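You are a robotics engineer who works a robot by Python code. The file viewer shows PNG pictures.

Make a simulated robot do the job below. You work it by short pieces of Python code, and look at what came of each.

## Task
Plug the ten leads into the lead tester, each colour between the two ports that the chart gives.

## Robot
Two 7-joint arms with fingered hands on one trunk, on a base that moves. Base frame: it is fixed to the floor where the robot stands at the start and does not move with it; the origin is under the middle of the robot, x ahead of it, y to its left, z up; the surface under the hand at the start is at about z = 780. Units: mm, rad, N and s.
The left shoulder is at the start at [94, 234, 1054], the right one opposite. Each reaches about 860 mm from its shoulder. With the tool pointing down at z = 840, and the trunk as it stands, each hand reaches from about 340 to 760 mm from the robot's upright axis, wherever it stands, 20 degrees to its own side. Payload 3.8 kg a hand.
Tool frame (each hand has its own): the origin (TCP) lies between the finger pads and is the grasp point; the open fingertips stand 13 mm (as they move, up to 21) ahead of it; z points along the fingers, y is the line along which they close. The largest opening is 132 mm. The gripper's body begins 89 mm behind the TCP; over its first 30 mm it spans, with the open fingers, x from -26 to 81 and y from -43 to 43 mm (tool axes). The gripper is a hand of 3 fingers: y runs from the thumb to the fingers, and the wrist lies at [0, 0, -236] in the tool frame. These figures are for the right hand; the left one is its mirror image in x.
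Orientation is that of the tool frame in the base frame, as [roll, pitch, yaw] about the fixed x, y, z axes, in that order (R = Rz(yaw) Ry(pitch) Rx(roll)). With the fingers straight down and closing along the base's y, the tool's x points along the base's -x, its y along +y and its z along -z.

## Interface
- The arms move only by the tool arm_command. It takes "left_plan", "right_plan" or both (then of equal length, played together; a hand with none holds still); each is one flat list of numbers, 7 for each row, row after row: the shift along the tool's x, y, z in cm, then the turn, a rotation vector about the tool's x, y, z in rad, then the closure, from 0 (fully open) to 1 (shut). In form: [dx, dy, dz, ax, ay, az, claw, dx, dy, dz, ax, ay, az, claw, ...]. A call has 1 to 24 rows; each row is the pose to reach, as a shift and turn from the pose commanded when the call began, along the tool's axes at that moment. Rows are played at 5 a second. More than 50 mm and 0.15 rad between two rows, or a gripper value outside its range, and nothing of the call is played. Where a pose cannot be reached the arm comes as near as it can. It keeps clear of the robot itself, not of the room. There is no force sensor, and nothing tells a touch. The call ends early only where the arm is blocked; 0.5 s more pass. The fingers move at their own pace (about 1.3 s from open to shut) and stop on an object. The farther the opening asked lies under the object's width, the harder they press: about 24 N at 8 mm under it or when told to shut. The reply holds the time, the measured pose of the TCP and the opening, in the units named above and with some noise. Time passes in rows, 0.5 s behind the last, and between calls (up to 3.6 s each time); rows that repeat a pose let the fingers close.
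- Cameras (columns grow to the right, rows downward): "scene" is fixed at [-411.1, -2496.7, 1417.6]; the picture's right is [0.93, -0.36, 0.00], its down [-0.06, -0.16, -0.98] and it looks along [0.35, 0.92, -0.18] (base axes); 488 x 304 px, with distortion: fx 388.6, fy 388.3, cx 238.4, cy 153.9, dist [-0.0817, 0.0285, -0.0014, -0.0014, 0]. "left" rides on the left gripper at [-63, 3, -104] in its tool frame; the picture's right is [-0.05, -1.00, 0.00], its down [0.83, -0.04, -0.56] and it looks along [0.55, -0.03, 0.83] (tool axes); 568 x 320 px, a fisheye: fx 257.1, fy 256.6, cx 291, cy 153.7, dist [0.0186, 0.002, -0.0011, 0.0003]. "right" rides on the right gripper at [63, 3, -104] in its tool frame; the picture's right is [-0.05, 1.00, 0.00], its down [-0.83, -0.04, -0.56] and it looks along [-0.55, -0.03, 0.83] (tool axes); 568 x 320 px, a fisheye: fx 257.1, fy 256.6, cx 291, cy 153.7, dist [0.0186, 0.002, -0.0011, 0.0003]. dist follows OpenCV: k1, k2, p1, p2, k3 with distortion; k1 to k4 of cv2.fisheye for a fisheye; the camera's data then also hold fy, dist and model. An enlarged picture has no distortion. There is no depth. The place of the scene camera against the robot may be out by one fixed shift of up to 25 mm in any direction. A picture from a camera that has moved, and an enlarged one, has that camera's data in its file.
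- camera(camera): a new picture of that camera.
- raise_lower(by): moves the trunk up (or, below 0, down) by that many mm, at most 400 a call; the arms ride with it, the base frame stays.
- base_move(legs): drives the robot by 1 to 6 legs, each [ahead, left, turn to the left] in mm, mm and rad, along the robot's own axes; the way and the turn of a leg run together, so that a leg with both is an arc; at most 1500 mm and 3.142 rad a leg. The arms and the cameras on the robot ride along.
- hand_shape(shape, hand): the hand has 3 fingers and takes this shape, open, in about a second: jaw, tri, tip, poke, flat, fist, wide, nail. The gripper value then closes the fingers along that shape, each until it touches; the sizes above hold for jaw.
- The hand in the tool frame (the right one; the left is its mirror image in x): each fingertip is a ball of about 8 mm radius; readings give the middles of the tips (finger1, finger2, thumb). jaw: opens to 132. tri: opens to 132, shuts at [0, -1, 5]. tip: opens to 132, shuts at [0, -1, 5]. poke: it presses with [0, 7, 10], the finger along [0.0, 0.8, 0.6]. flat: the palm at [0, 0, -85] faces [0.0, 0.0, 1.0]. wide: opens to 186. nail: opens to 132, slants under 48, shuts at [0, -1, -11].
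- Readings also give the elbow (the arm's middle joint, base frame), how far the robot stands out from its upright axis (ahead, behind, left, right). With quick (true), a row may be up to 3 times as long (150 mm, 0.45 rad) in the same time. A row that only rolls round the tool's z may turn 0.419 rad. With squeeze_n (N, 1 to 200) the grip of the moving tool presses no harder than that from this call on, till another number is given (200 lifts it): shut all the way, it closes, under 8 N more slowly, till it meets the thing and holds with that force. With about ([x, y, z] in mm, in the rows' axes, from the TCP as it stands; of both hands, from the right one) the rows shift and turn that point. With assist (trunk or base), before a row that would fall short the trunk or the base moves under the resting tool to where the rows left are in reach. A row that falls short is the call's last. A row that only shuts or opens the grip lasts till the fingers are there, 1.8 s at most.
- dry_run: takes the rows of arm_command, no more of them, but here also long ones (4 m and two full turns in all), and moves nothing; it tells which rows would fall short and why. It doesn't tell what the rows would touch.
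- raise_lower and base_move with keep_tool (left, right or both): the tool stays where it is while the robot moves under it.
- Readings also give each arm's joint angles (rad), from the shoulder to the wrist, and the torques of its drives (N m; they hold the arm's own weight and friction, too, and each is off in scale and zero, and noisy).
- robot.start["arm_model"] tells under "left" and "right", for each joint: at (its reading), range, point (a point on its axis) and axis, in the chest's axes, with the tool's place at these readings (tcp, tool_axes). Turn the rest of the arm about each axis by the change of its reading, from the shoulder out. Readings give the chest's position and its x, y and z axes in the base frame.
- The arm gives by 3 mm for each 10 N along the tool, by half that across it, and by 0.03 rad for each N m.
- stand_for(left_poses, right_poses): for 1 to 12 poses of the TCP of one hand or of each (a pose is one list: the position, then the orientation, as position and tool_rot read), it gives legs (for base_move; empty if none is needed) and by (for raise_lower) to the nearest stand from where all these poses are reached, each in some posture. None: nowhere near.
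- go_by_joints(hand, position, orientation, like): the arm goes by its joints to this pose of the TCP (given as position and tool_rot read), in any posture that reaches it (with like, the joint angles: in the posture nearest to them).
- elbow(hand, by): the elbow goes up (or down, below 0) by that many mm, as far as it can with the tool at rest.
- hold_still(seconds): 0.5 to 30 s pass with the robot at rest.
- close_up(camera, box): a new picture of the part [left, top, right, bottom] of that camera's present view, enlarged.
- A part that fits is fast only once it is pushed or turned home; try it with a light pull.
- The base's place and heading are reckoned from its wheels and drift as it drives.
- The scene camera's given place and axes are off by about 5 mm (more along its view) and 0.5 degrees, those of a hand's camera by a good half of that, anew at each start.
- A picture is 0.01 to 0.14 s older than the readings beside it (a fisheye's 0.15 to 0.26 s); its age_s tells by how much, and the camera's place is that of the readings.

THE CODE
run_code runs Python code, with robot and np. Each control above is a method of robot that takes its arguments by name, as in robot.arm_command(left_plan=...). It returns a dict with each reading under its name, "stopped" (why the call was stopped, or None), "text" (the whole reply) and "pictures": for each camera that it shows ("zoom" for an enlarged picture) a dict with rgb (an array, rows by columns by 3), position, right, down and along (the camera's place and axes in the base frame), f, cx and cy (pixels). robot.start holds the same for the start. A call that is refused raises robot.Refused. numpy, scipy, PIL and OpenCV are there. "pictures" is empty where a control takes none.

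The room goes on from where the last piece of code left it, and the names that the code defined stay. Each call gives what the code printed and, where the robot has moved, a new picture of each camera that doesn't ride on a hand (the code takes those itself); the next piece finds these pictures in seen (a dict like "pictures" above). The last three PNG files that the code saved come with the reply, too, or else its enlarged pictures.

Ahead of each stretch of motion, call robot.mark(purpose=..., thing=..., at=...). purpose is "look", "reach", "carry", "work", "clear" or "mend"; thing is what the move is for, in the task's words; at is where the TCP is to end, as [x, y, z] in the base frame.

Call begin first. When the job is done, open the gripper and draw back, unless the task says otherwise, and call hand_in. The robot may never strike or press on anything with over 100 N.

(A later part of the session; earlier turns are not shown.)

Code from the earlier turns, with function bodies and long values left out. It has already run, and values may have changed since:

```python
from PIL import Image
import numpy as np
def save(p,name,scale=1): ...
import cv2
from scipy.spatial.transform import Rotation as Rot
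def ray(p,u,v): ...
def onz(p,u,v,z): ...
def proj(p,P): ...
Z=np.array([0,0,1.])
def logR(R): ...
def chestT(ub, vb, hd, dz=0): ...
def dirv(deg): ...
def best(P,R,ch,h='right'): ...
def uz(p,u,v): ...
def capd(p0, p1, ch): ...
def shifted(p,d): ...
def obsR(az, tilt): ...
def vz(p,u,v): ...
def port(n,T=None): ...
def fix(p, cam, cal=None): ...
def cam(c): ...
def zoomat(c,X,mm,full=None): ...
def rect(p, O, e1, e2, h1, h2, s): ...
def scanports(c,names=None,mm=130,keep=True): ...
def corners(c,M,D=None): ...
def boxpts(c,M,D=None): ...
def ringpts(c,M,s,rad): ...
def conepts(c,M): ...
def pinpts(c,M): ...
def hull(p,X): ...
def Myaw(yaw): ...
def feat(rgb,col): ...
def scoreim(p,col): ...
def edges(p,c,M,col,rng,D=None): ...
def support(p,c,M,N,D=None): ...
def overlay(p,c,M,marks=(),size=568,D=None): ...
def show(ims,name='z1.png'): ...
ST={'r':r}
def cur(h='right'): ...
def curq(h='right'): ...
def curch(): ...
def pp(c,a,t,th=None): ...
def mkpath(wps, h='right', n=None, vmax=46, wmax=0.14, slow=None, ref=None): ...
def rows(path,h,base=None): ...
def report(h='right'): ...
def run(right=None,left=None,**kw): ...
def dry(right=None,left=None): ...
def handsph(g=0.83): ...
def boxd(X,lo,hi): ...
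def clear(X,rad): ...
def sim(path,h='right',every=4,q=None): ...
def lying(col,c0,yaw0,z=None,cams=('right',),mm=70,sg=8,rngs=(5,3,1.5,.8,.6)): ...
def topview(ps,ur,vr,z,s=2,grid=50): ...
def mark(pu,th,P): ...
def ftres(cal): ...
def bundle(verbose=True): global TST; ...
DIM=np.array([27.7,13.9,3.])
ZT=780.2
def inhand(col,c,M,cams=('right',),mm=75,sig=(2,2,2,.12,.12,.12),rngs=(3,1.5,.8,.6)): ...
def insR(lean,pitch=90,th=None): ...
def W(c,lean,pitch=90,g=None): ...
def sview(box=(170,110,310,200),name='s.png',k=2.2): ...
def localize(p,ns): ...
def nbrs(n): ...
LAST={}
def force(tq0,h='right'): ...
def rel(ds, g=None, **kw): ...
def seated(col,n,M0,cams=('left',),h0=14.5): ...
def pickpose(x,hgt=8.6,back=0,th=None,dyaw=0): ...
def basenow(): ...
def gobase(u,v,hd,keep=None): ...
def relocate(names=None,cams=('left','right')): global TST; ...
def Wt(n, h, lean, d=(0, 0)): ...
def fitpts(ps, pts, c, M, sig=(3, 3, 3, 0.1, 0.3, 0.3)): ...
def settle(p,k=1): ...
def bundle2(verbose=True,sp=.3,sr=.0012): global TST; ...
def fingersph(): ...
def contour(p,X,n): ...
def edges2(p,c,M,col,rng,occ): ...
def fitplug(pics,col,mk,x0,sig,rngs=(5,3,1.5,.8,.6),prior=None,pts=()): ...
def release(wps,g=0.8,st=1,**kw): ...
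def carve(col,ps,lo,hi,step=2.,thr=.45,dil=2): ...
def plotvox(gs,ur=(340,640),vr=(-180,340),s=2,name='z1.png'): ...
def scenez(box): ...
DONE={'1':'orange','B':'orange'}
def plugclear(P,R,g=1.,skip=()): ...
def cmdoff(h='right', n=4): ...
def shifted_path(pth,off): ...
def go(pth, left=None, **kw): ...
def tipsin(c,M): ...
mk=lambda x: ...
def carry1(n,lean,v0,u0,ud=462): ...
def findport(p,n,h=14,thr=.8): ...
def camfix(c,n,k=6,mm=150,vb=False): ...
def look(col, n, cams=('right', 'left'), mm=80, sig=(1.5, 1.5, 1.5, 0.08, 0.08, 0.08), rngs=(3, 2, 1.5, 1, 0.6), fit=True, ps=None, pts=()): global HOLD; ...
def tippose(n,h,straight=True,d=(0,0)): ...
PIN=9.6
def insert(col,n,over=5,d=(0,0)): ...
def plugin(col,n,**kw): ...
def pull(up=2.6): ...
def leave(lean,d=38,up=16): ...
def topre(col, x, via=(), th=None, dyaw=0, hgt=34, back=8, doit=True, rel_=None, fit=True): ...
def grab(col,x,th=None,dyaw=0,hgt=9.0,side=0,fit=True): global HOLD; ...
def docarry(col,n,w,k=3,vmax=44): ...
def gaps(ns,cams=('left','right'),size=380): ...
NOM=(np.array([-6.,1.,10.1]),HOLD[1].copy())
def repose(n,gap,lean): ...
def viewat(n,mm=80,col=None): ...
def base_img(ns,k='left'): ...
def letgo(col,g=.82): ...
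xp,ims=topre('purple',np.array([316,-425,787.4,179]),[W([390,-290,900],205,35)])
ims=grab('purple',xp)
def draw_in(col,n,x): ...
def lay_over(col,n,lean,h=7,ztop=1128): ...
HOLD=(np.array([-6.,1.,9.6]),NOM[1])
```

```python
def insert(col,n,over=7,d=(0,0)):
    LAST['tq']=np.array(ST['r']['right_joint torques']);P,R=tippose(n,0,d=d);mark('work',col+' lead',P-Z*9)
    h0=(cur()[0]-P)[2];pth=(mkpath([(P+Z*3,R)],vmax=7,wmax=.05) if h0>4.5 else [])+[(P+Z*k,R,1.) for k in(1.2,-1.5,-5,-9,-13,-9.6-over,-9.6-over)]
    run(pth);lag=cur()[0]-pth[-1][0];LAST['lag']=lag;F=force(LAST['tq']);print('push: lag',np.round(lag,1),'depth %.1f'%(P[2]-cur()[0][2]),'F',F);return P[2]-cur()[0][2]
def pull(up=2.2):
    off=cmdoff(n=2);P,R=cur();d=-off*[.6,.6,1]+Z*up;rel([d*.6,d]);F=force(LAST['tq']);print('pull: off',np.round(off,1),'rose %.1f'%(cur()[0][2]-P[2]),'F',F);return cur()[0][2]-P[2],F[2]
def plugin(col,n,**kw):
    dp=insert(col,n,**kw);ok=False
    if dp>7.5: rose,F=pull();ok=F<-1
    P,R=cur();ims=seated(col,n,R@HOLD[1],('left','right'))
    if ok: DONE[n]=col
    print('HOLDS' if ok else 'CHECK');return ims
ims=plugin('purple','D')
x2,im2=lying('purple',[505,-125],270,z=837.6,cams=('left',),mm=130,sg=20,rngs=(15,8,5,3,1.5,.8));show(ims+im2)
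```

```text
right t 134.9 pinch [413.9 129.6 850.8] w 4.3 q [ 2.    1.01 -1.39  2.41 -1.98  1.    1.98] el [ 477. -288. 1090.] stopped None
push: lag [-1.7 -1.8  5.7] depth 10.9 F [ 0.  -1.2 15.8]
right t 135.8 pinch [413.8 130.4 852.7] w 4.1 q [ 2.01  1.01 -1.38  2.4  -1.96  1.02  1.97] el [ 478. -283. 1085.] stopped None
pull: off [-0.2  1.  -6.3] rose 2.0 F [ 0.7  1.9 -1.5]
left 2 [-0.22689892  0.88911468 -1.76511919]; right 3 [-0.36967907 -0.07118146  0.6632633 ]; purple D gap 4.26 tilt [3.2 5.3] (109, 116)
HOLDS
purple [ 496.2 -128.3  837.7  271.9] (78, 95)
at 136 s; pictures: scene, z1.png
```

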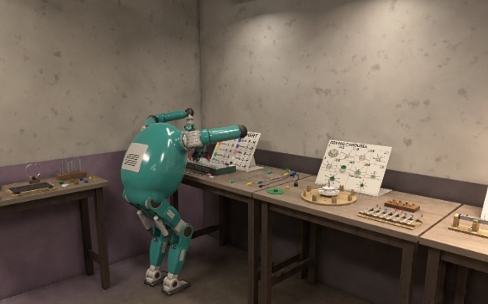

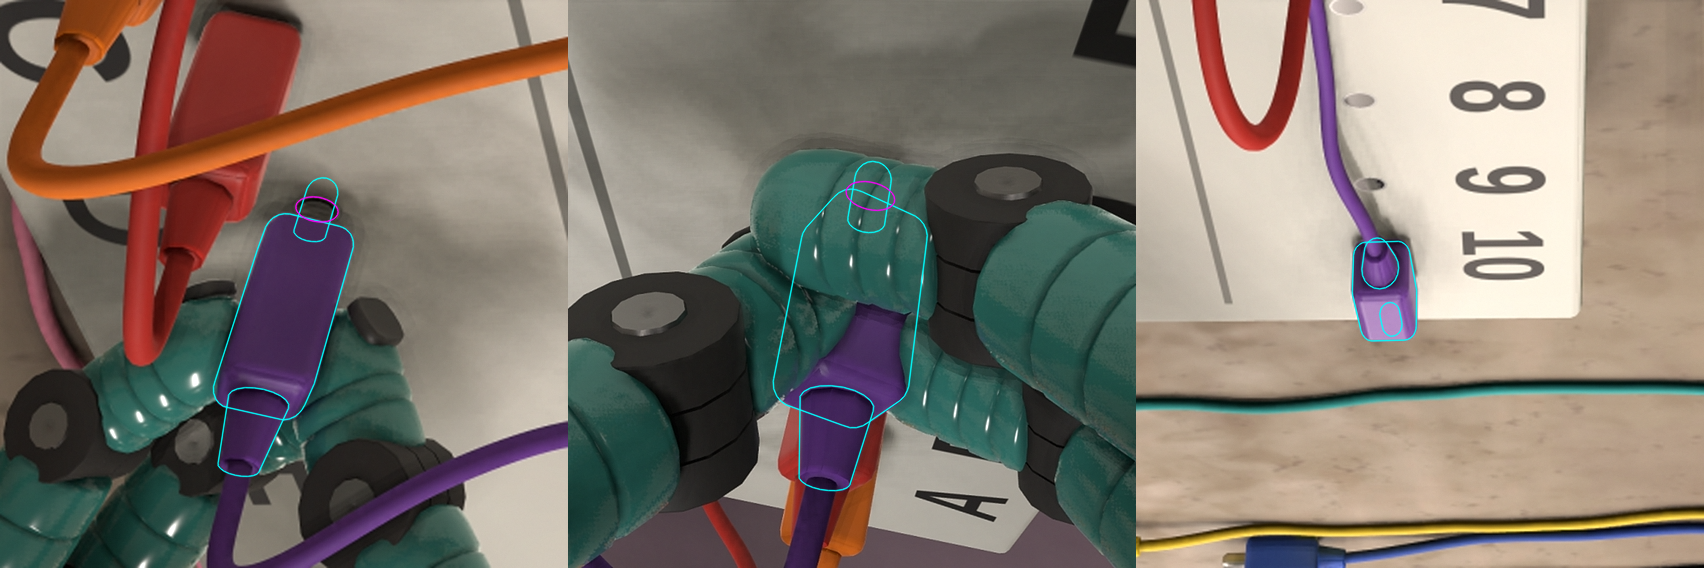

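```python
del DONE['D']
def seated(col,n,M0,cams=('left','right'),h0=15,rngs=(4,2.5,1.5,.8,.6)):
    ps=[];lo=[]
    for k in cams:
        g,no,e=camfix(k,n,12 if k=='left' else 8);ps.append(g(zoomat(k,port(n)+Z*16,70)));lo.append((no,[round(float(v),1) for v in e]))
        if k=='right': LAST['dlt']=e
    def mk(x): M=Rot.from_rotvec(x[1:4]).as_matrix()@M0;return port(n)-M[:,0]*x[0]+[x[4],x[5],0],M,DIM
    x,q=fitplug(ps,col,mk,np.array([h0,0,0,0,0,0]),np.array([3,.08,.08,.2,.4,.4]),rngs);c,M,_=mk(x)
    LAST['seat']=(x[0]-DIM[0]/2,c,M);LAST['ps']=ps
    print(col,n,lo,'gap %.2f'%(x[0]-DIM[0]/2),'off',np.round(x[4:],1),'tilt',np.round(np.degrees(M[:2,0]),1),q);tipsin(c-LAST['dlt'],M);return [overlay(p,c,M,[(port(n),-3.35)]) for p in ps]
P,R=cur();M0=R@HOLD[1];seated('purple','D',M0,h0=18)
e=np.array([1.4,2.3,0]);mark('mend','purple lead',P-Z*4)
rel([Z*0,e*.5+Z*1,e+Z*3,e+Z*4,e+Z*4],squeeze_n=1.5)
show(seated('purple','D',M0,h0=18));print(cmdoff())
```

```text
purple D [(3, [-0.2, 0.8, -1.9]), (3, [-0.4, -0.1, 0.7])] gap 4.23 off [-0. -0.] tilt [3.2 5.5] (122, 130)
tips in plug frame (a,side,top): [[-1.4, 12.6, 15.6], [-6.4, -11.2, 3.0], [-4.2, 11.5, 2.5]]
right t 137.3 pinch [414.9 132.5 857.8] w 4.1 q [ 2.02  1.   -1.37  2.4  -1.94  1.02  1.96] el [ 476. -280. 1090.] stopped None
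purple D [(3, [-0.1, 0.9, -1.5]), (2, [-0.7, -0.9, -0.7])] gap 4.38 off [0.2 0. ] tilt [-1.2  0. ] (126, 139)
tips in plug frame (a,side,top): [[2.3, 1.6, 20.2], [-8.1, -12.8, 3.3], [-7.4, 12.3, 3.2]]
[ 0.59164866  0.27960261 -0.79566376]
at 137 s; pictures: scene, z1.png
```

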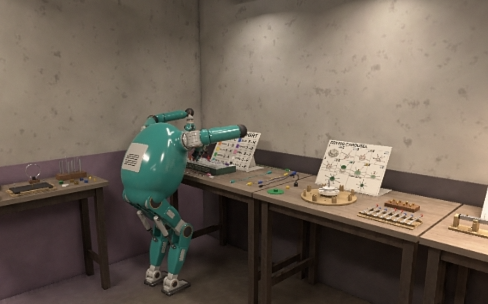

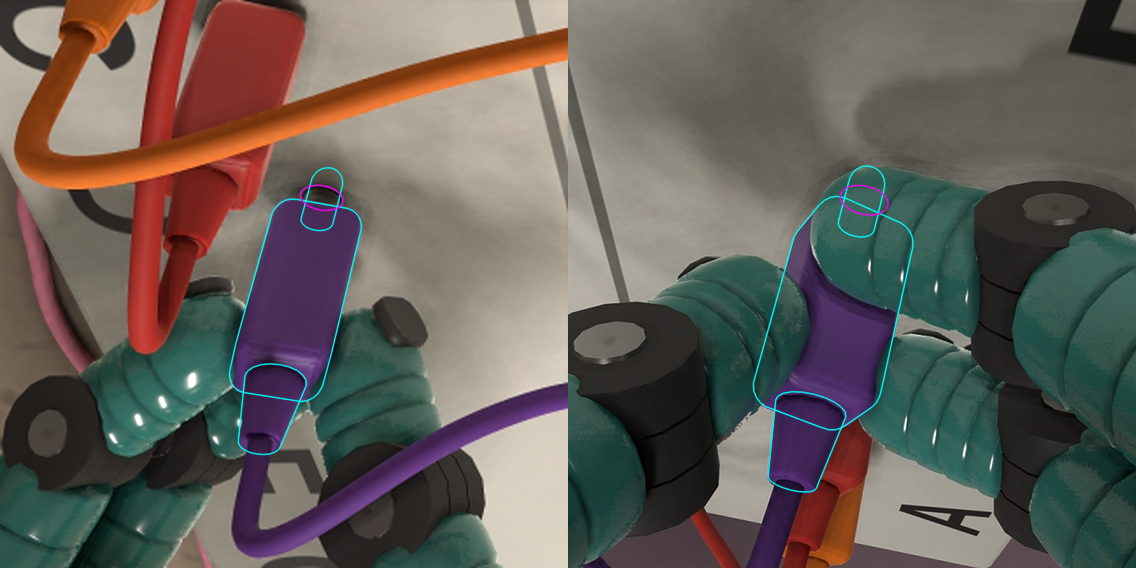

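```python
LAST['tq']=np.array(ST['r']['right_joint torques']);mark('work','purple lead',cur()[0]-Z*4.4)
rel([Z*0]*3+[-Z*3,-Z*6,-Z*9,-Z*10.5,-Z*10.5],squeeze_n=200);print(force(LAST['tq']),cmdoff())
show(seated('purple','D',M0,h0=15.5))
```

```text
right t 139.1 pinch [414.5 132.4 849.1] w 1.8 q [ 1.99  1.   -1.38  2.4  -1.98  1.01  1.96] el [ 480. -281. 1082.] stopped None
[-1.  -2.  11.8] [ 0.73387637  0.39212729 -2.43547345]
purple D [(3, [-0.3, 0.8, -1.4]), (3, [0.0, -0.2, 2.5])] gap 4.02 off [0.2 0.1] tilt [ 2.  -0.5] (112, 118)
tips in plug frame (a,side,top): [[3.8, 11.8, 15.9], [-3.5, -11.2, 3.2], [-2.4, 10.1, 5.3]]
at 139 s; pictures: scene, z1.png
```

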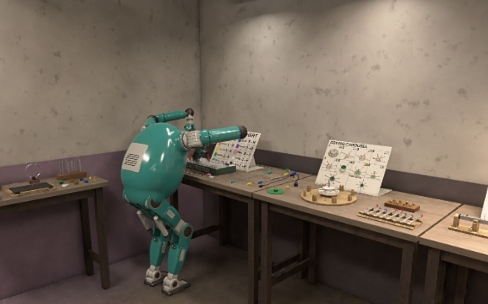

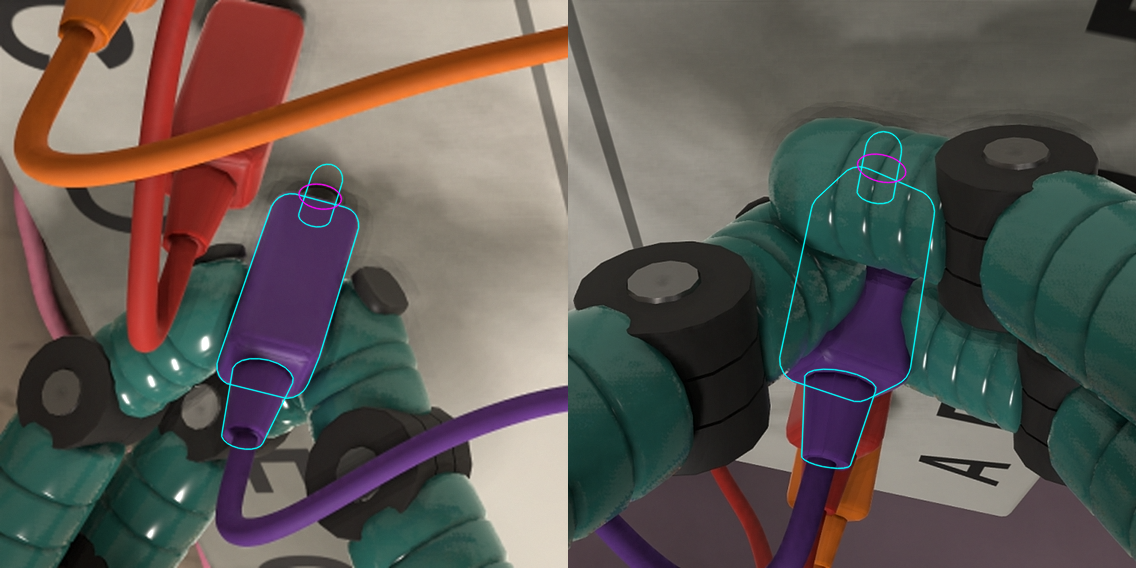

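```python
g_,c,M=LAST['seat'];e=-M[:,2]*3;e[2]=0;mark('mend','purple lead',cur()[0]+Z*19)
rel([Z*2,Z*2,Z*6,Z*11,Z*16+e*.3,Z*19.5+e*.8,Z*20.5+e,Z*20.5+e,Z*20.5+e],squeeze_n=2)
show(seated('purple','D',M0,h0=18));print(ST['r']['right_fingertips'],cmdoff())
```

```text
right t 141.2 pinch [416.8 134.9 867.4] w 0.7 q [ 2.03  1.   -1.37  2.38 -1.91  1.02  1.95] el [ 476. -281. 1097.] stopped None
purple D [(3, [-0.1, 0.8, -1.5]), (2, [-0.9, -0.7, -0.6])] gap 2.16 off [0.2 0.1] tilt [-2.6 -3.3] (123, 129)
tips in plug frame (a,side,top): [[-7.8, 3.8, 17.4], [-19.9, -10.9, 2.5], [-19.5, 11.2, 2.7]]
[[12.3, 5.5, 5.0], [-11.6, 8.7, 4.9], [-0.2, -10.3, 4.1]] [-0.74227434  0.53000015 -0.42444768]
at 141 s; pictures: scene, z1.png
```

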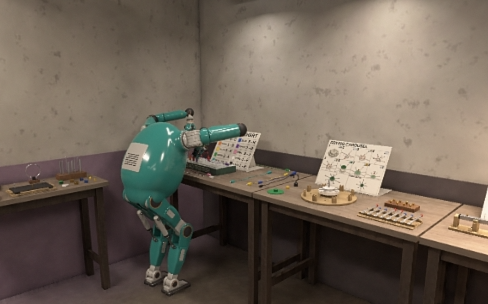

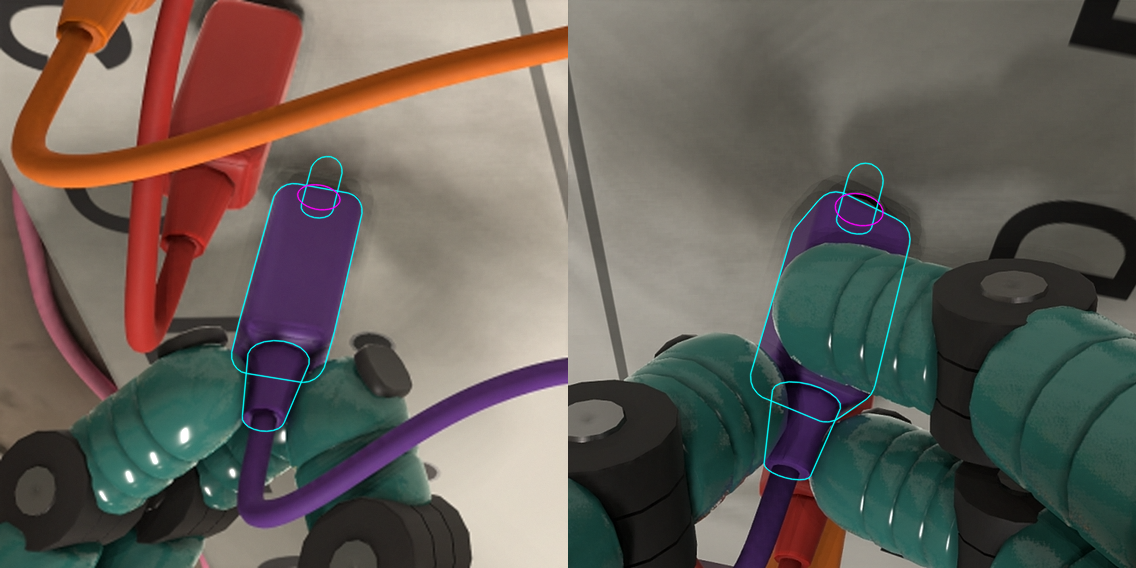

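```python
e=np.array([-.9,-1.2,0]);LAST['tq']=np.array(ST['r']['right_joint torques']);mark('work','purple lead',cur()[0]-Z*3)
rel([e*.5,e,e,e-Z*3,e-Z*6,e-Z*9,e-Z*11,e-Z*11,e-Z*11],squeeze_n=200);print(force(LAST['tq']),cmdoff(),ST['r']['right_fingertips'])
show(seated('purple','D',M0,h0=14.5))
```

```text
right t 143.1 pinch [417.  134.5 865.1] w 0.1 q [ 2.01  1.01 -1.36  2.39 -1.93  1.01  1.95] el [ 476. -286. 1093.] stopped None
[-2.5 -3.1 20.9] [-0.89690244 -0.33062076 -8.83181385] [[11.7, 1.5, 2.9], [-11.8, 9.6, 6.2], [0.0, -4.3, 2.0]]
purple D [(4, [-0.9, -1.1, -0.4]), (2, [-0.5, -0.5, -1.2])] gap 0.25 off [0.1 0.1] tilt [-1.6 -4.3] (106, 110)
tips in plug frame (a,side,top): [[-9.4, 8.6, 16.3], [-18.0, -10.2, 2.2], [-18.2, 8.0, 6.7]]
at 143 s; pictures: scene, z1.png
```

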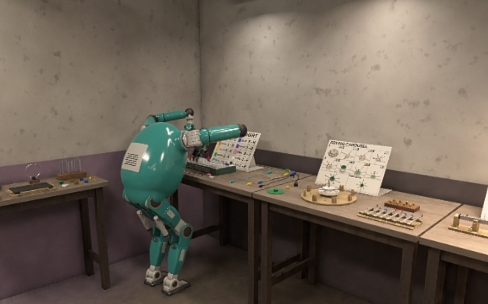

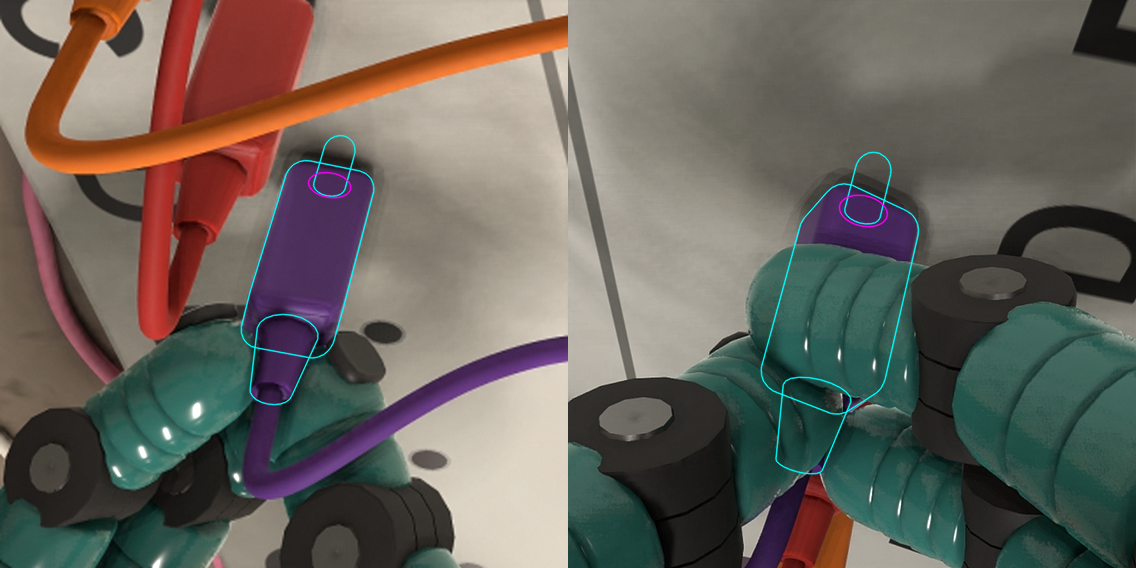

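```python
DONE['D']='purple'
def letgo(col,g=.82,d=(0,0,0)):
    off=cmdoff(n=2);P,R=cur();mark('clear',col+' lead',P);d=np.array(d)
    run([(P-off*.6-Z*.6+d*.6,R,1.),(P-off-Z*1.+d,R,1.),(P-off-Z*1.+d,R,g)]);LAST['lagp']=0
letgo('purple',d=(-.3,-1.2,0))
x2[2]=837.6
x2,ims=topre('purple',x2,[leave(252),W([455,0,935],258,55)]);show(ims+gaps(['D'],('left',),568))
```

```text
right t 144.4 pinch [417.  132.9 863.4] w 25.5 q [ 2.02  1.01 -1.36  2.39 -1.92  1.02  1.95] el [ 476. -282. 1097.] stopped None
17 rows; clearance {'table': (70, 0), 'tester': (19, 0), 'chart': (91, 16), 'wall': (310, 16), 'hook': (346, 1)}
every row is in reach
right t 147.9 pinch [ 494.7 -113.7  864.3] w 23.8 q [ 2.5   0.64 -2.12  1.85 -1.22  1.84  1.2 ] el [ 467. -145. 1190.] stopped None
purple [ 496.3 -121.1  837.5  272.1] (47, 87)
purple D gap -0.47 [ 0.1 -0.2] tilt [-0.  -0.3] (100, 103)
at 148 s; pictures: scene, z1.png
```

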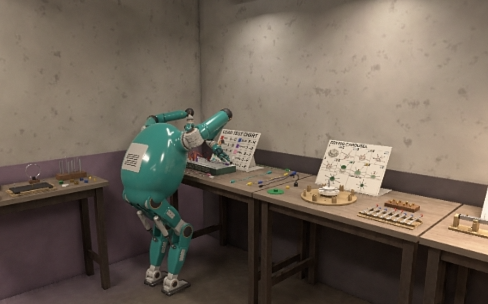

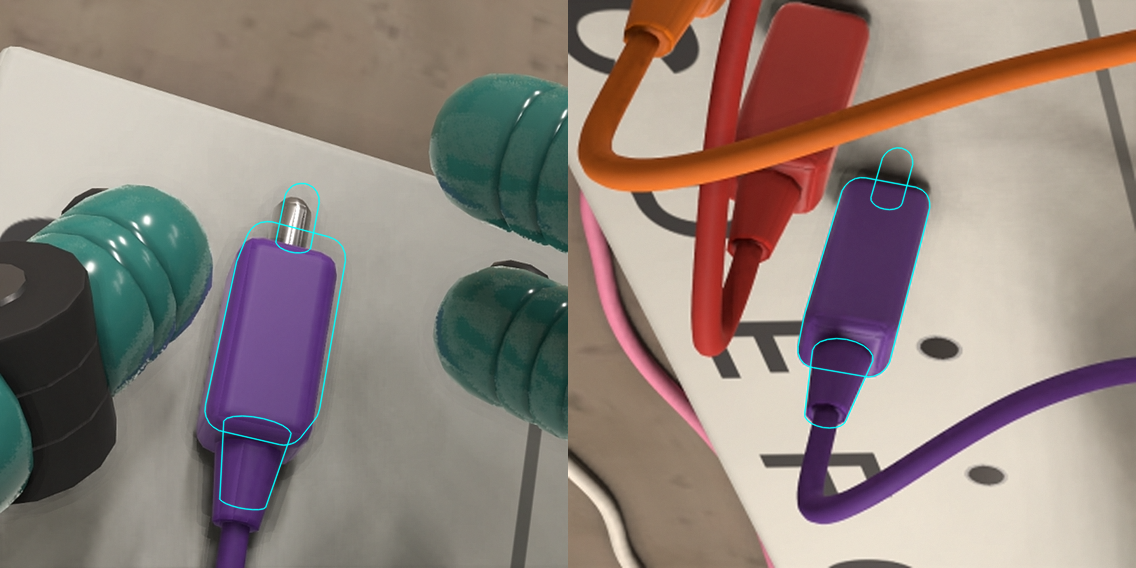

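```python
def lying(col,c0,yaw0,z=None,cams=('right',),mm=70,sg=8,rngs=(5,3,1.5,.8,.6)):
    z=ZT+7 if z is None else z;c0=np.r_[c0[:2],z];ps=[zoomat(k,c0,mm) for k in cams];x=np.r_[c0,yaw0]
    for it in range(3):
        x,q=fitplug(ps,col,lambda x:(x[:3],Myaw(x[3]),DIM),np.r_[x[:2],z,x[3]],np.array([sg,sg,.3,10]),rngs)
        if q[0]>.85*q[1]: break
    print(col,np.round(x,1),q);return x,[overlay(p,x[:3],Myaw(x[3])) for p in ps]
x2,ims=lying('purple',x2,x2[3],z=837.5,mm=80);show(ims)
print([(ln,plugclear(*repose('2',0,ln))) for ln in(230,245,260,275)])
```

```text
purple [ 496.8 -118.3  837.4  273. ] (76, 105)
[(230, (11, 'C')), (245, (17, 'C')), (260, (18, '5')), (275, (28, '1'))]
at 148 s; pictures: z1.png
```

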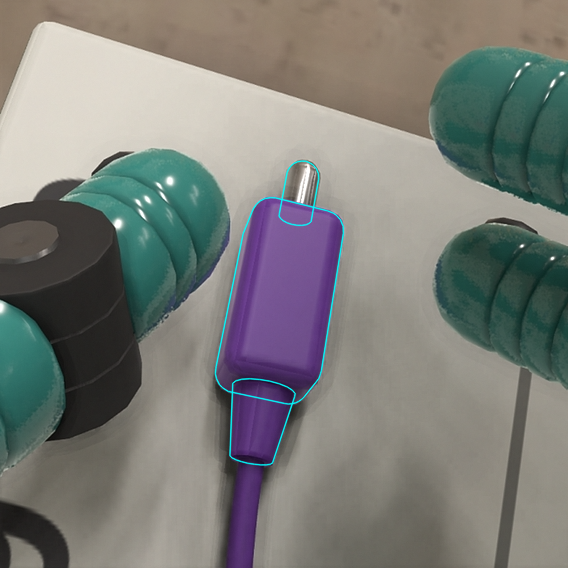

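```python
ims=grab('purple',x2)
HOLD=(HOLD[0]*[1,0,1]+[0,1.2,0],NOM[1])
if LAST['gripok'] and docarry('purple','2',[W([497,-100,900],270,20),W([492,20,975],262,62),W([495,160,965],255,88),Wt('2',40,252,(0,-16)),Wt('2',7,252)]): ims+=look('purple','2',sig=(2,2,2,.1,.1,.1))
show(ims);save(cam('left'),'l.png',1.5)
```

```text
right t 149.0 pinch [ 496.2 -111.3  841.3] w 19.7 q [ 2.45  0.6  -2.13  1.82 -1.25  1.82  1.21] el [ 467. -135. 1173.] stopped None
err [ 0.3 -0.1 -1.8]
right t 150.9 pinch [ 496.6 -111.3  840.2] w 8.5 q [ 2.45  0.6  -2.13  1.82 -1.25  1.82  1.21] el [ 469. -137. 1171.] stopped None
[[12.1, 2.1, 0.7], [-11.6, 14.5, 5.5], [-0.5, -9.5, 2.0]] gap 10.7
purple shift(a,side,top) [-1.1  0.1 -0.1] rot deg [ 2.1 -0.1  2.6] (28, 30)
tips in plug frame (a,side,top): [[1.1, 9.5, 18.5], [-5.7, -12.5, 4.2], [-6.1, 14.1, 3.7]]
19 rows; clearance {'table': (65, 0), 'tester': (14, 0), 'chart': (93, 0), 'wall': (313, 3), 'hook': (436, 9)}
every row is in reach
right t 154.8 pinch [495.2 214.2 865.4] w 4.7 q [ 2.45  0.79 -1.84  1.94 -1.57  0.58  1.72] el [ 469. -190. 1187.] stopped None
purple 2 loc [(1, [0.2, 0.5, 0.2]), (1, [-0.1, 0.4, -0.3])] d [-0.3 -0.7  1.5] [-0.2 -3.   5. ] (93, 119) tip-port [-0.1 -3.3  5.9] tilt [ 4.1 -4. ] hold [-5.5  2.3  9.9] [0.58 0.13 0.8 ]
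at 155 s; pictures: scene, z1.png, l.png
```

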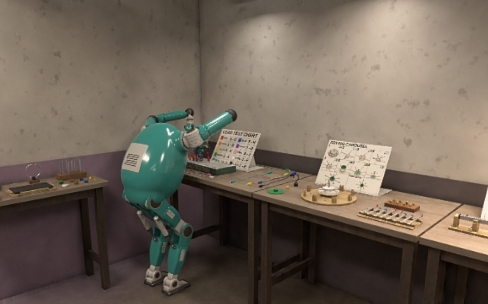

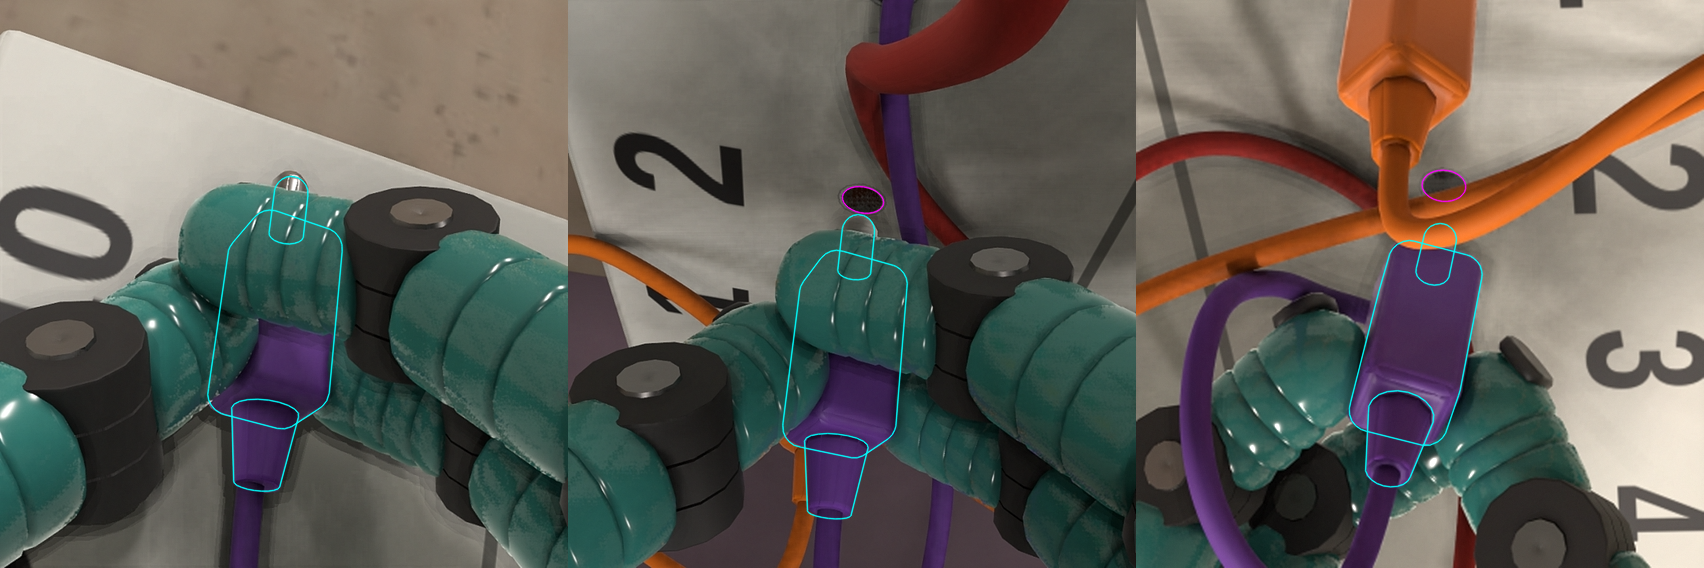

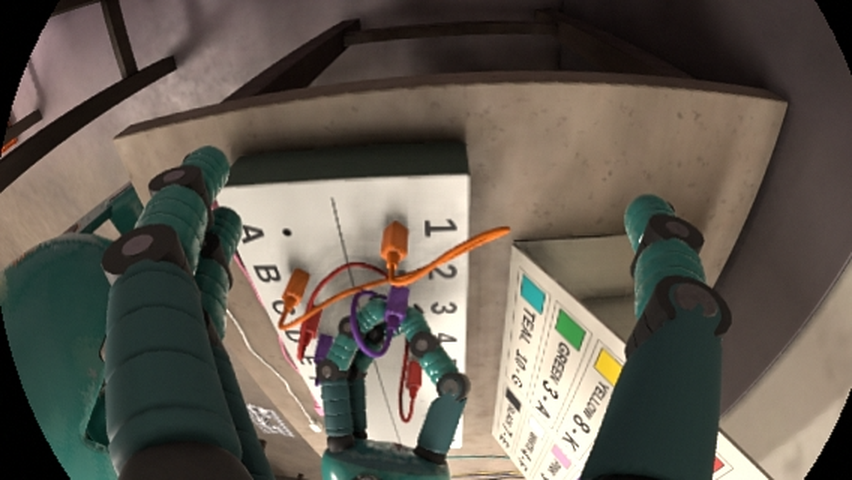

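```python
ps=LAST['ps'];p0=port('2')
def trace(pa,pb,pts,col,thr=.5):
    for u,v in pts:
        d=ray(pa,u,v);L=np.linalg.norm(p0-pa['position']);X=pa['position']+np.arange(L*.4,L*1.25,.5)[:,None]*d;X=X[X[:,2]>p0[2]]
        uv=np.round(proj(pb,X)).astype(int);ok=(uv>=0).all(1)&(uv<568).all(1);X,uv=X[ok],uv[ok];m=scoreim(pb,col)[uv[:,1],uv[:,0]]<thr
        idx=np.where(m)[0];segs=np.split(idx,np.where(np.diff(idx)>1)[0]+1) if len(idx) else []
        print(col,(u,v),[np.round(X[s].mean(0)-p0) for s in segs])
trace(ps[1],ps[0],[(110,283),(165,285),(200,297),(228,305)],'purple')
trace(ps[0],ps[1],[(335,170),(338,205),(342,235)],'purple')
trace(ps[1],ps[0],[(180,160),(225,185)],'red');trace(ps[0],ps[1],[(300,110),(360,215),(385,240)],'red')
for uv in[(335,170),(342,235)]: print([np.round(onz(ps[0],*uv,p0[2]+h)-p0) for h in(2,8,15)])
```

```text
purple (110, 283) [array([-21.,  23.,  40.])]
purple (165, 285) []
purple (200, 297) [array([-6., 32., 51.]), array([-11.,  12.,  33.])]
purple (228, 305) [array([-6., 18., 40.])]
purple (335, 170) [array([ -5., -32.,  19.]), array([ -5., -20.,   9.])]
purple (338, 205) [array([ -6., -21.,  16.])]
purple (342, 235) [array([ -8., -20.,  20.])]
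red (180, 160) []
red (225, 185) [array([-12.,   2.,   1.])]
red (300, 110) [array([ -0., -51.,  29.])]
red (360, 215) [array([-11.,  -1.,   1.])]
red (385, 240) [array([-16.,   4.,   2.])]
[array([ -5., -11.,   2.]), array([ -5., -18.,   8.]), array([ -5., -27.,  15.])]
[array([-9.,  4.,  2.]), array([-8., -4.,  8.]), array([ -8., -14.,  15.])]
at 155 s; pictures: none, as the robot has not moved
```

```python
def start_in(col,n,depth=4.):
    LAST['tq']=np.array(ST['r']['right_joint torques']);P,R=tippose(n,0);mark('work',col+' lead',P-Z*9.6)
    h0=(cur()[0]-P)[2];pth=(mkpath([(P+Z*3,R)],vmax=7,wmax=.05) if h0>4.5 else [])+[(P+Z*k,R,1.) for k in(1.2,-1.2,-depth,-depth,-depth)]
    run(pth);lag=cur()[0]-pth[-1][0];print('start: lag',np.round(lag,1),'F',force(LAST['tq']))
    P,R=cur();return seated(col,n,R@HOLD[1],h0=DIM[0]/2+PIN-depth+lag[2])
show(start_in('purple','2'))
```

```text
right t 157.1 pinch [497.7 216.  857.5] w 4.8 q [ 2.37  0.82 -1.81  1.92 -1.51  0.52  1.64] el [ 476. -204. 1167.] stopped None
start: lag [0.3 0.5 2.3] F [1.  0.6 1.6]
purple 2 [(1, [-0.0, 0.3, -0.2]), (1, [-0.7, 0.1, 0.1])] gap 7.93 off [-0.  0.] tilt [ 2.4 -0.5] (87, 92)
tips in plug frame (a,side,top): [[2.3, 13.9, 15.9], [-5.3, -12.7, 3.3], [-3.8, 12.7, 3.2]]
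at 157 s; pictures: scene, z1.png
```

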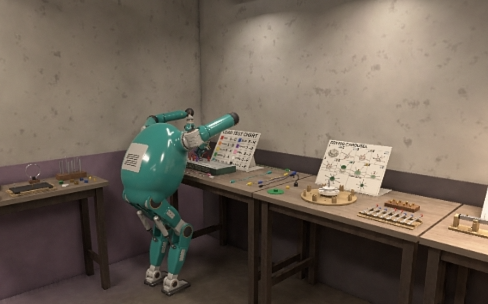

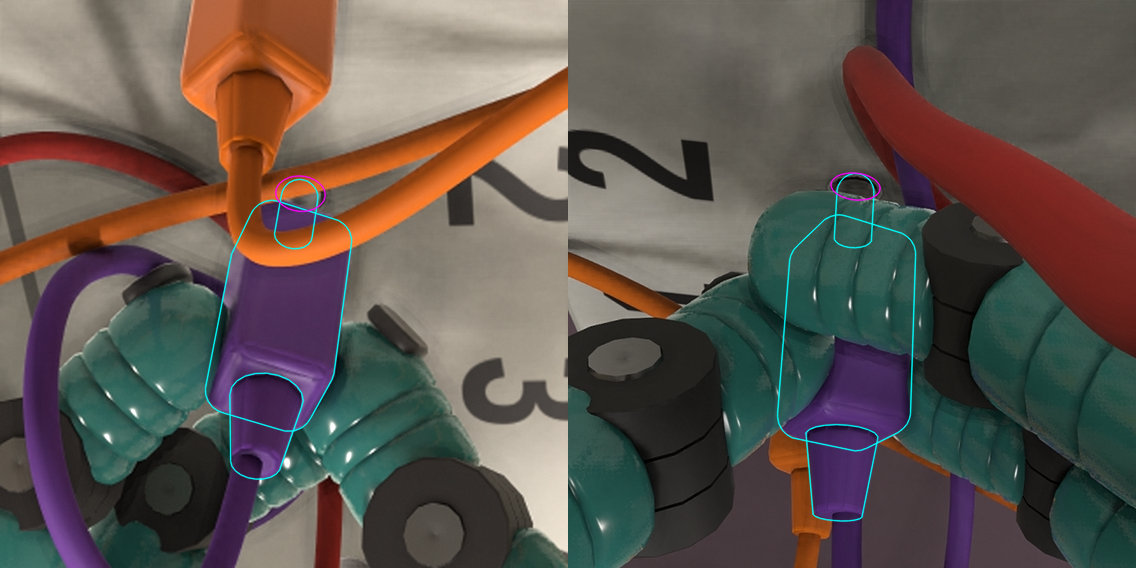

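```python
def upright():
    g_,c,M=LAST['seat'];P,R=cur();ft=np.array(ST['r']['right_fingertips']);mid=P+R@(ft[1]+ft[2])/2+LAST['dlt'];L=(mid-c)@-M[:,0]+DIM[0]/2+g_
    return np.r_[M[:2,0]*L,0]
def push_in(col,n,over=5.):
    g_,c,M=LAST['seat'];e=upright();off=cmdoff(n=2);D=g_+over+min(off[2],0);print('e',np.round(e,1),'off',np.round(off,1))
    k=int(np.ceil(D/3));rel([e*min(1,(i+1)/2)-Z*D*(i+1)/k for i in range(k)]+[e-Z*D]*3);print('F',force(LAST['tq']))
    return seated(col,n,M,h0=15.5)
show(push_in('purple','2'))
```

```text
e [ 1.1 -0.2  0. ] off [-0.7  0.4  0.2]
right t 158.8 pinch [497.  217.  850.9] w 5.5 q [ 2.35  0.82 -1.82  1.92 -1.54  0.5   1.66] el [ 476. -205. 1164.] stopped None
F [ 1.   1.  12.1]
purple 2 [(1, [-0.0, 0.4, -0.3]), (1, [-0.8, -0.6, -0.3])] gap 1.73 off [-0.2 -0. ] tilt [3.4 1.8] (88, 91)
tips in plug frame (a,side,top): [[2.6, 13.7, 14.5], [-5.0, -13.5, 3.8], [-4.6, 11.1, 2.9]]
at 159 s; pictures: scene, z1.png
```

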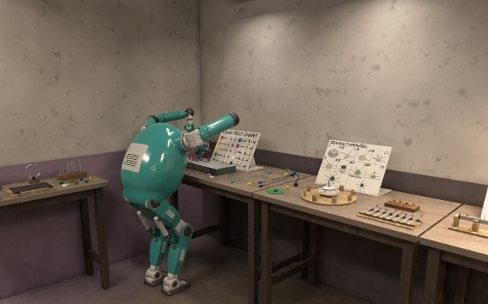

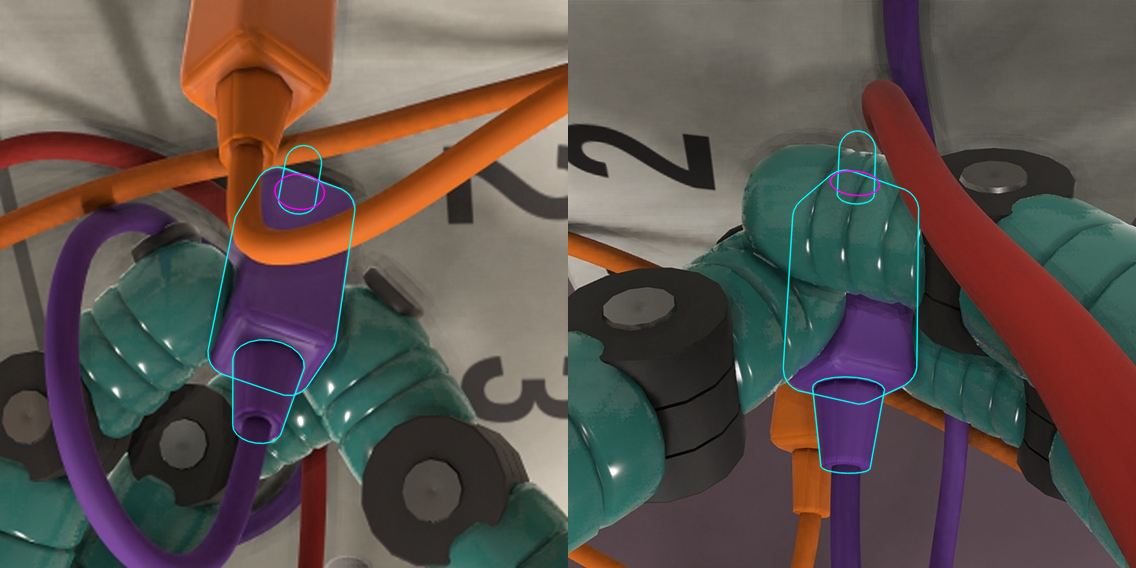

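```python
def shoulder(col,n,over=6.):
    g_,c,M=LAST['seat'];P,R=cur();ft=np.array(ST['r']['right_fingertips']);mid=P+R@(ft[1]+ft[2])/2+LAST['dlt'];loc=M.T@(mid-c);off=cmdoff(n=2)
    e=upright()-M[:,2]*(loc[2]-1.8)-off*[.7,.7,0];e[2]=0;up=loc[0]+19.3;u0=-off[2];print('loc',np.round(loc,1),'e',np.round(e,1),'off',np.round(off,1))
    mark('work',col+' lead',P+Z*(up-g_-1))
    rel([Z*u0*.6,Z*u0,Z*(u0+up*.3)+e*.3,Z*(u0+up*.65)+e*.6,Z*(u0+up)+e],squeeze_n=2)
    LAST['tq']=np.array(ST['r']['right_joint torques']);D=g_+1+over
    rel([Z*0]*3+[-Z*D*k for k in(.35,.7,1,1,1)],squeeze_n=200);print('F',force(LAST['tq']))
    return seated(col,n,M,h0=14.3)
show(shoulder('purple','2'))
```

```text
loc [-4.8 -1.2  3.3] e [1.2 2.5 0. ] off [ 1.  -0.7 -6.1]
right t 160.3 pinch [497.6 219.2 865.2] w 3.0 q [ 2.37  0.82 -1.8   1.91 -1.48  0.53  1.62] el [ 471. -201. 1169.] stopped None
right t 162.3 pinch [498.7 218.3 865.5] w 2.4 q [ 2.37  0.82 -1.8   1.91 -1.49  0.52  1.62] el [ 475. -205. 1170.] stopped None
F [-0.5 -1.7 14.6]
purple 2 [(2, [-0.8, -1.4, 0.9]), (1, [-0.1, 0.3, 0.2])] gap 2.37 off [0.2 0.2] tilt [-2.9 -5.9] (64, 72)
tips in plug frame (a,side,top): [[-7.6, 5.7, 17.2], [-18.8, -9.0, 2.3], [-16.6, 11.0, 5.3]]
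at 162 s; pictures: scene, z1.png
```

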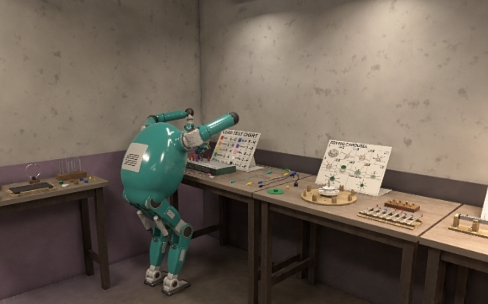

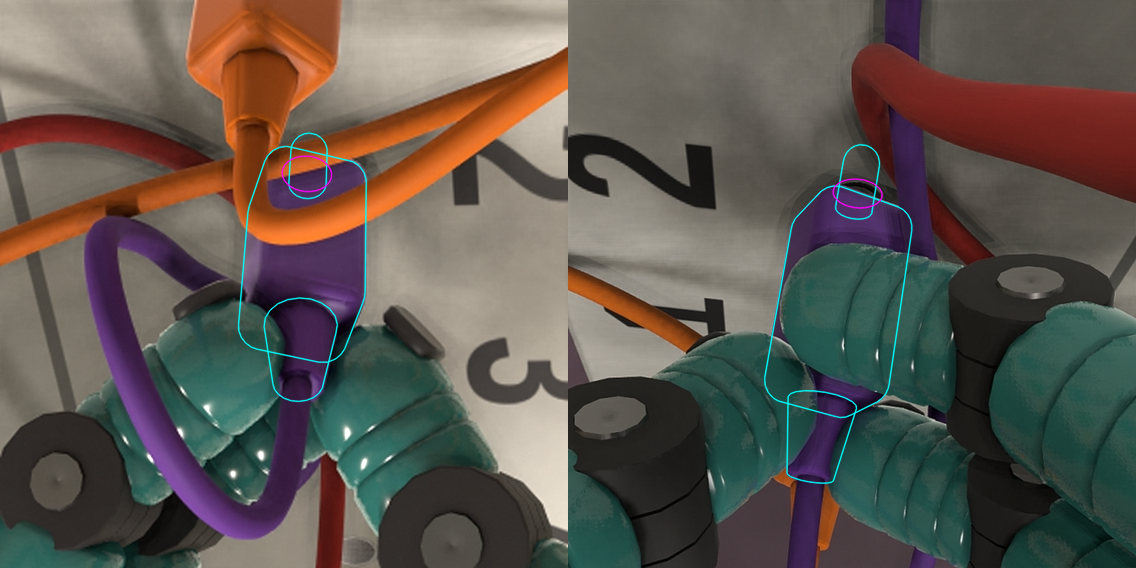

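```python
gR=camfix('right','2',8)[0];p=gR(zoomat('right',port('2')+Z*3,40));g_,c,M=LAST['seat']
im=topview([p],(470,515),(190,240),port('2')[2]+1.8,12,0)
px=lambda X:(int((240-X[1])*12),int((515-X[0])*12))
cs=[c+M@np.array([14,a*7,b*7]) for a,b in((1,1),(1,-1),(-1,-1),(-1,1))];cv2.polylines(im,[np.array([px(X) for X in cs])],True,(0,255,255),1)
Image.fromarray(im).save('z2.png');show([overlay(p,None,None,size=700)])
```

```text
at 162 s; pictures: z2.png, z1.png
```

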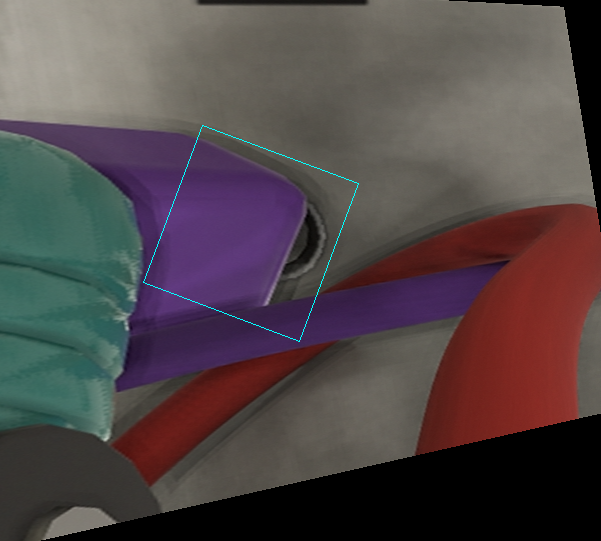

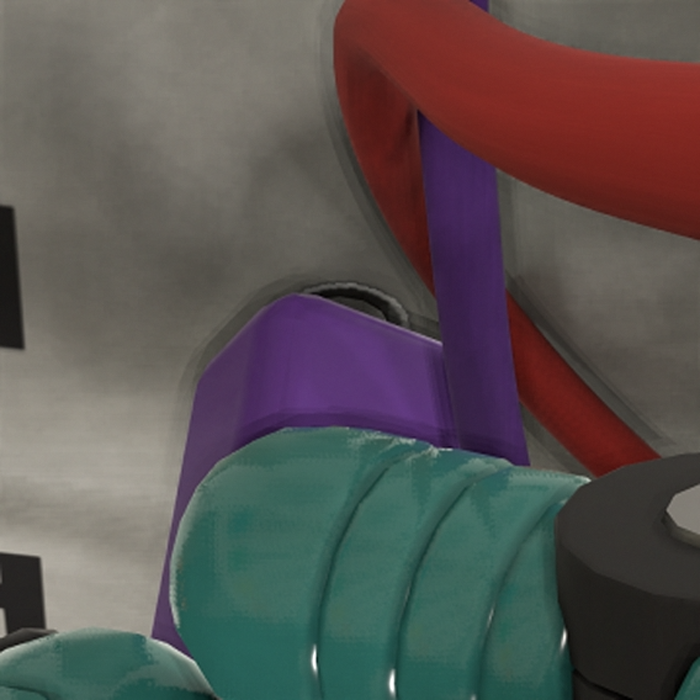

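```python
print(np.degrees(np.arctan2(M[1,2],M[0,2]))%360,[(ln,plugclear(*repose('2',0,ln))) for ln in(215,222,230)])
def turned(P,R,ang,c):
    Q=Rot.from_euler('z',ang,degrees=True).as_matrix();return c+Q@(P-c),Q@R
P,R=cur();cc=port('2')-LAST['dlt'];pth=[(*turned(P-Z*11,R,-k,cc),1.) for k in(7,14,21,28,33)];sim(pth,every=1);dry(pth);tipsin(c-LAST['dlt'],M);print(cmdoff())
```

```text
249.4807488713608 [(215, (7, 'B')), (222, (12, 'C')), (230, (11, 'C'))]
0 [ 2.37  0.8  -1.83  1.96 -1.74  0.53  1.97] e0 m0.55 [ 474. -199. 1170.]
1 [ 2.35  0.79 -1.78  2.01 -1.91  0.64  2.23] e0 m0.51 [ 476. -196. 1163.]
2 [ 2.27  0.78 -1.68  2.04 -2.02  0.8   2.41] e0 m0.47 [ 482. -195. 1143.]
3 [ 2.14  0.74 -1.51  2.06 -2.1   1.02  2.5 ] e0 m0.45 [ 489. -192. 1105.]
4 [ 2.01  0.69 -1.36  2.06 -2.17  1.22  2.53] e0 m0.45 [ 493. -187. 1063.]
5 rows; clearance {'table': (54, 0), 'tester': (3, 0), 'chart': (104, 0), 'wall': (317, 0), 'hook': (464, 4)}
every row is in reach
right fingertips at the last pose, as now bent (base frame): [[383.0, 366.0, 836.0], [380.0, 388.0, 847.0], [395.0, 374.0, 845.0]]
tips in plug frame (a,side,top): [[-7.6, 5.7, 17.2], [-18.8, -9.0, 2.3], [-16.6, 11.0, 5.3]]
[ 1.11988607  0.61729747 -8.73832905]
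at 162 s; pictures: scene
```

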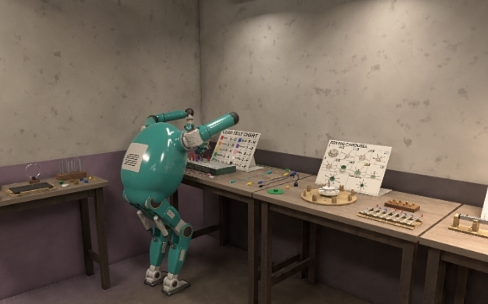

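```python
off=cmdoff();P,R=cur();mark('mend','purple lead',P-Z*12);e=np.array([-.9,-1.5,0])-off*[.6,.6,1]
rel([e*.6,e,e,e-Z*5,e-Z*9.5,e-Z*9.5,e-Z*9.5,e-Z*9.5,e-Z*9.5],[1,1,.87,.87,.87,.9,1,1,1])
show(seated('purple','2',M,h0=16));print(ST['r']['right_fingertips'],cmdoff())
```

```text
right t 165.7 pinch [497.3 217.1 857.2] w 10.0 q [ 2.36  0.82 -1.81  1.92 -1.51  0.52  1.64] el [ 477. -202. 1168.] stopped None
purple 2 [(1, [-0.1, -0.1, 0.2]), (1, [0.3, -0.5, -0.3])] gap 1.76 off [ 0.6 -0. ] tilt [-2.8 -0.8] (52, 96)
tips in plug frame (a,side,top): [[-1.1, 6.0, 18.0], [-11.4, -13.3, 4.0], [-9.7, 13.1, 3.1]]
[[12.1, 4.7, 1.7], [-12.3, 13.1, 4.6], [0.6, -9.9, 2.5]] [ 0.62623086  0.09295166 -0.95745736]
at 166 s; pictures: scene, z1.png
```

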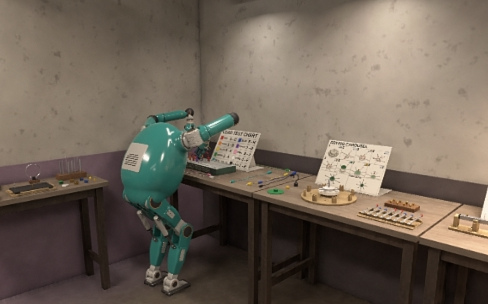

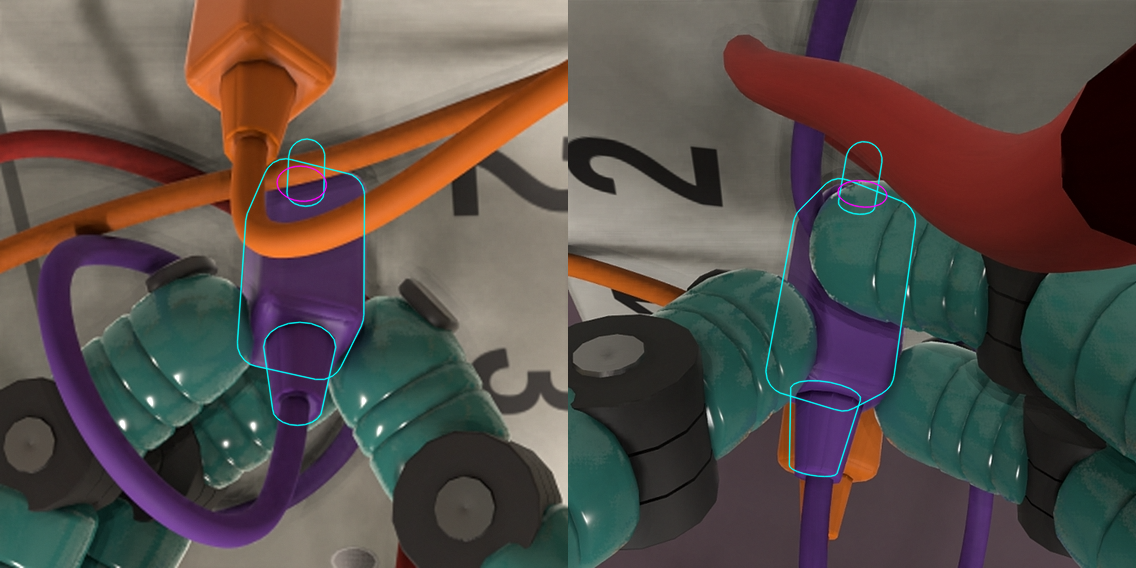

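```python
P,R=cur();cc=port('2')-LAST['dlt'];LAST['tq']=np.array(ST['r']['right_joint torques'])
pth=[(*turned(P-Z*dz,R,-k,cc),1.) for k,dz in((0,0),(5,.5),(12,1),(19,1.5),(26,2),(32,2.5),(33,3),(33,3))]
run(pth);print(force(LAST['tq']),cmdoff())
M1=Rot.from_euler('z',-33,degrees=True).as_matrix()@M;show(seated('purple','2',M1,h0=15.5))
gR=camfix('right','2',8)[0];show([overlay(gR(zoomat('right',port('2')+Z*3,60)),None,None)],'z2.png')
```

```text
right t 167.6 pinch [496.  215.4 855. ] w 6.6 q [ 2.43  0.7  -1.79  2.07 -2.09  0.86  2.8 ] el [ 471. -161. 1180.] stopped None
[-2.6 -1.7  6.2] [ 0.66026515  0.94449102 -1.42634546]
purple 2 [(5, [-1.2, -1.7, -2.9]), (2, [-0.9, 0.1, -0.5])] gap 0.29 off [-0.1  0.1] tilt [-1.5  0.1] (72, 73)
tips in plug frame (a,side,top): [[-1.8, 13.7, 15.8], [-9.5, -12.3, 5.0], [-8.8, 11.5, 3.9]]
at 168 s; pictures: scene, z1.png, z2.png
```

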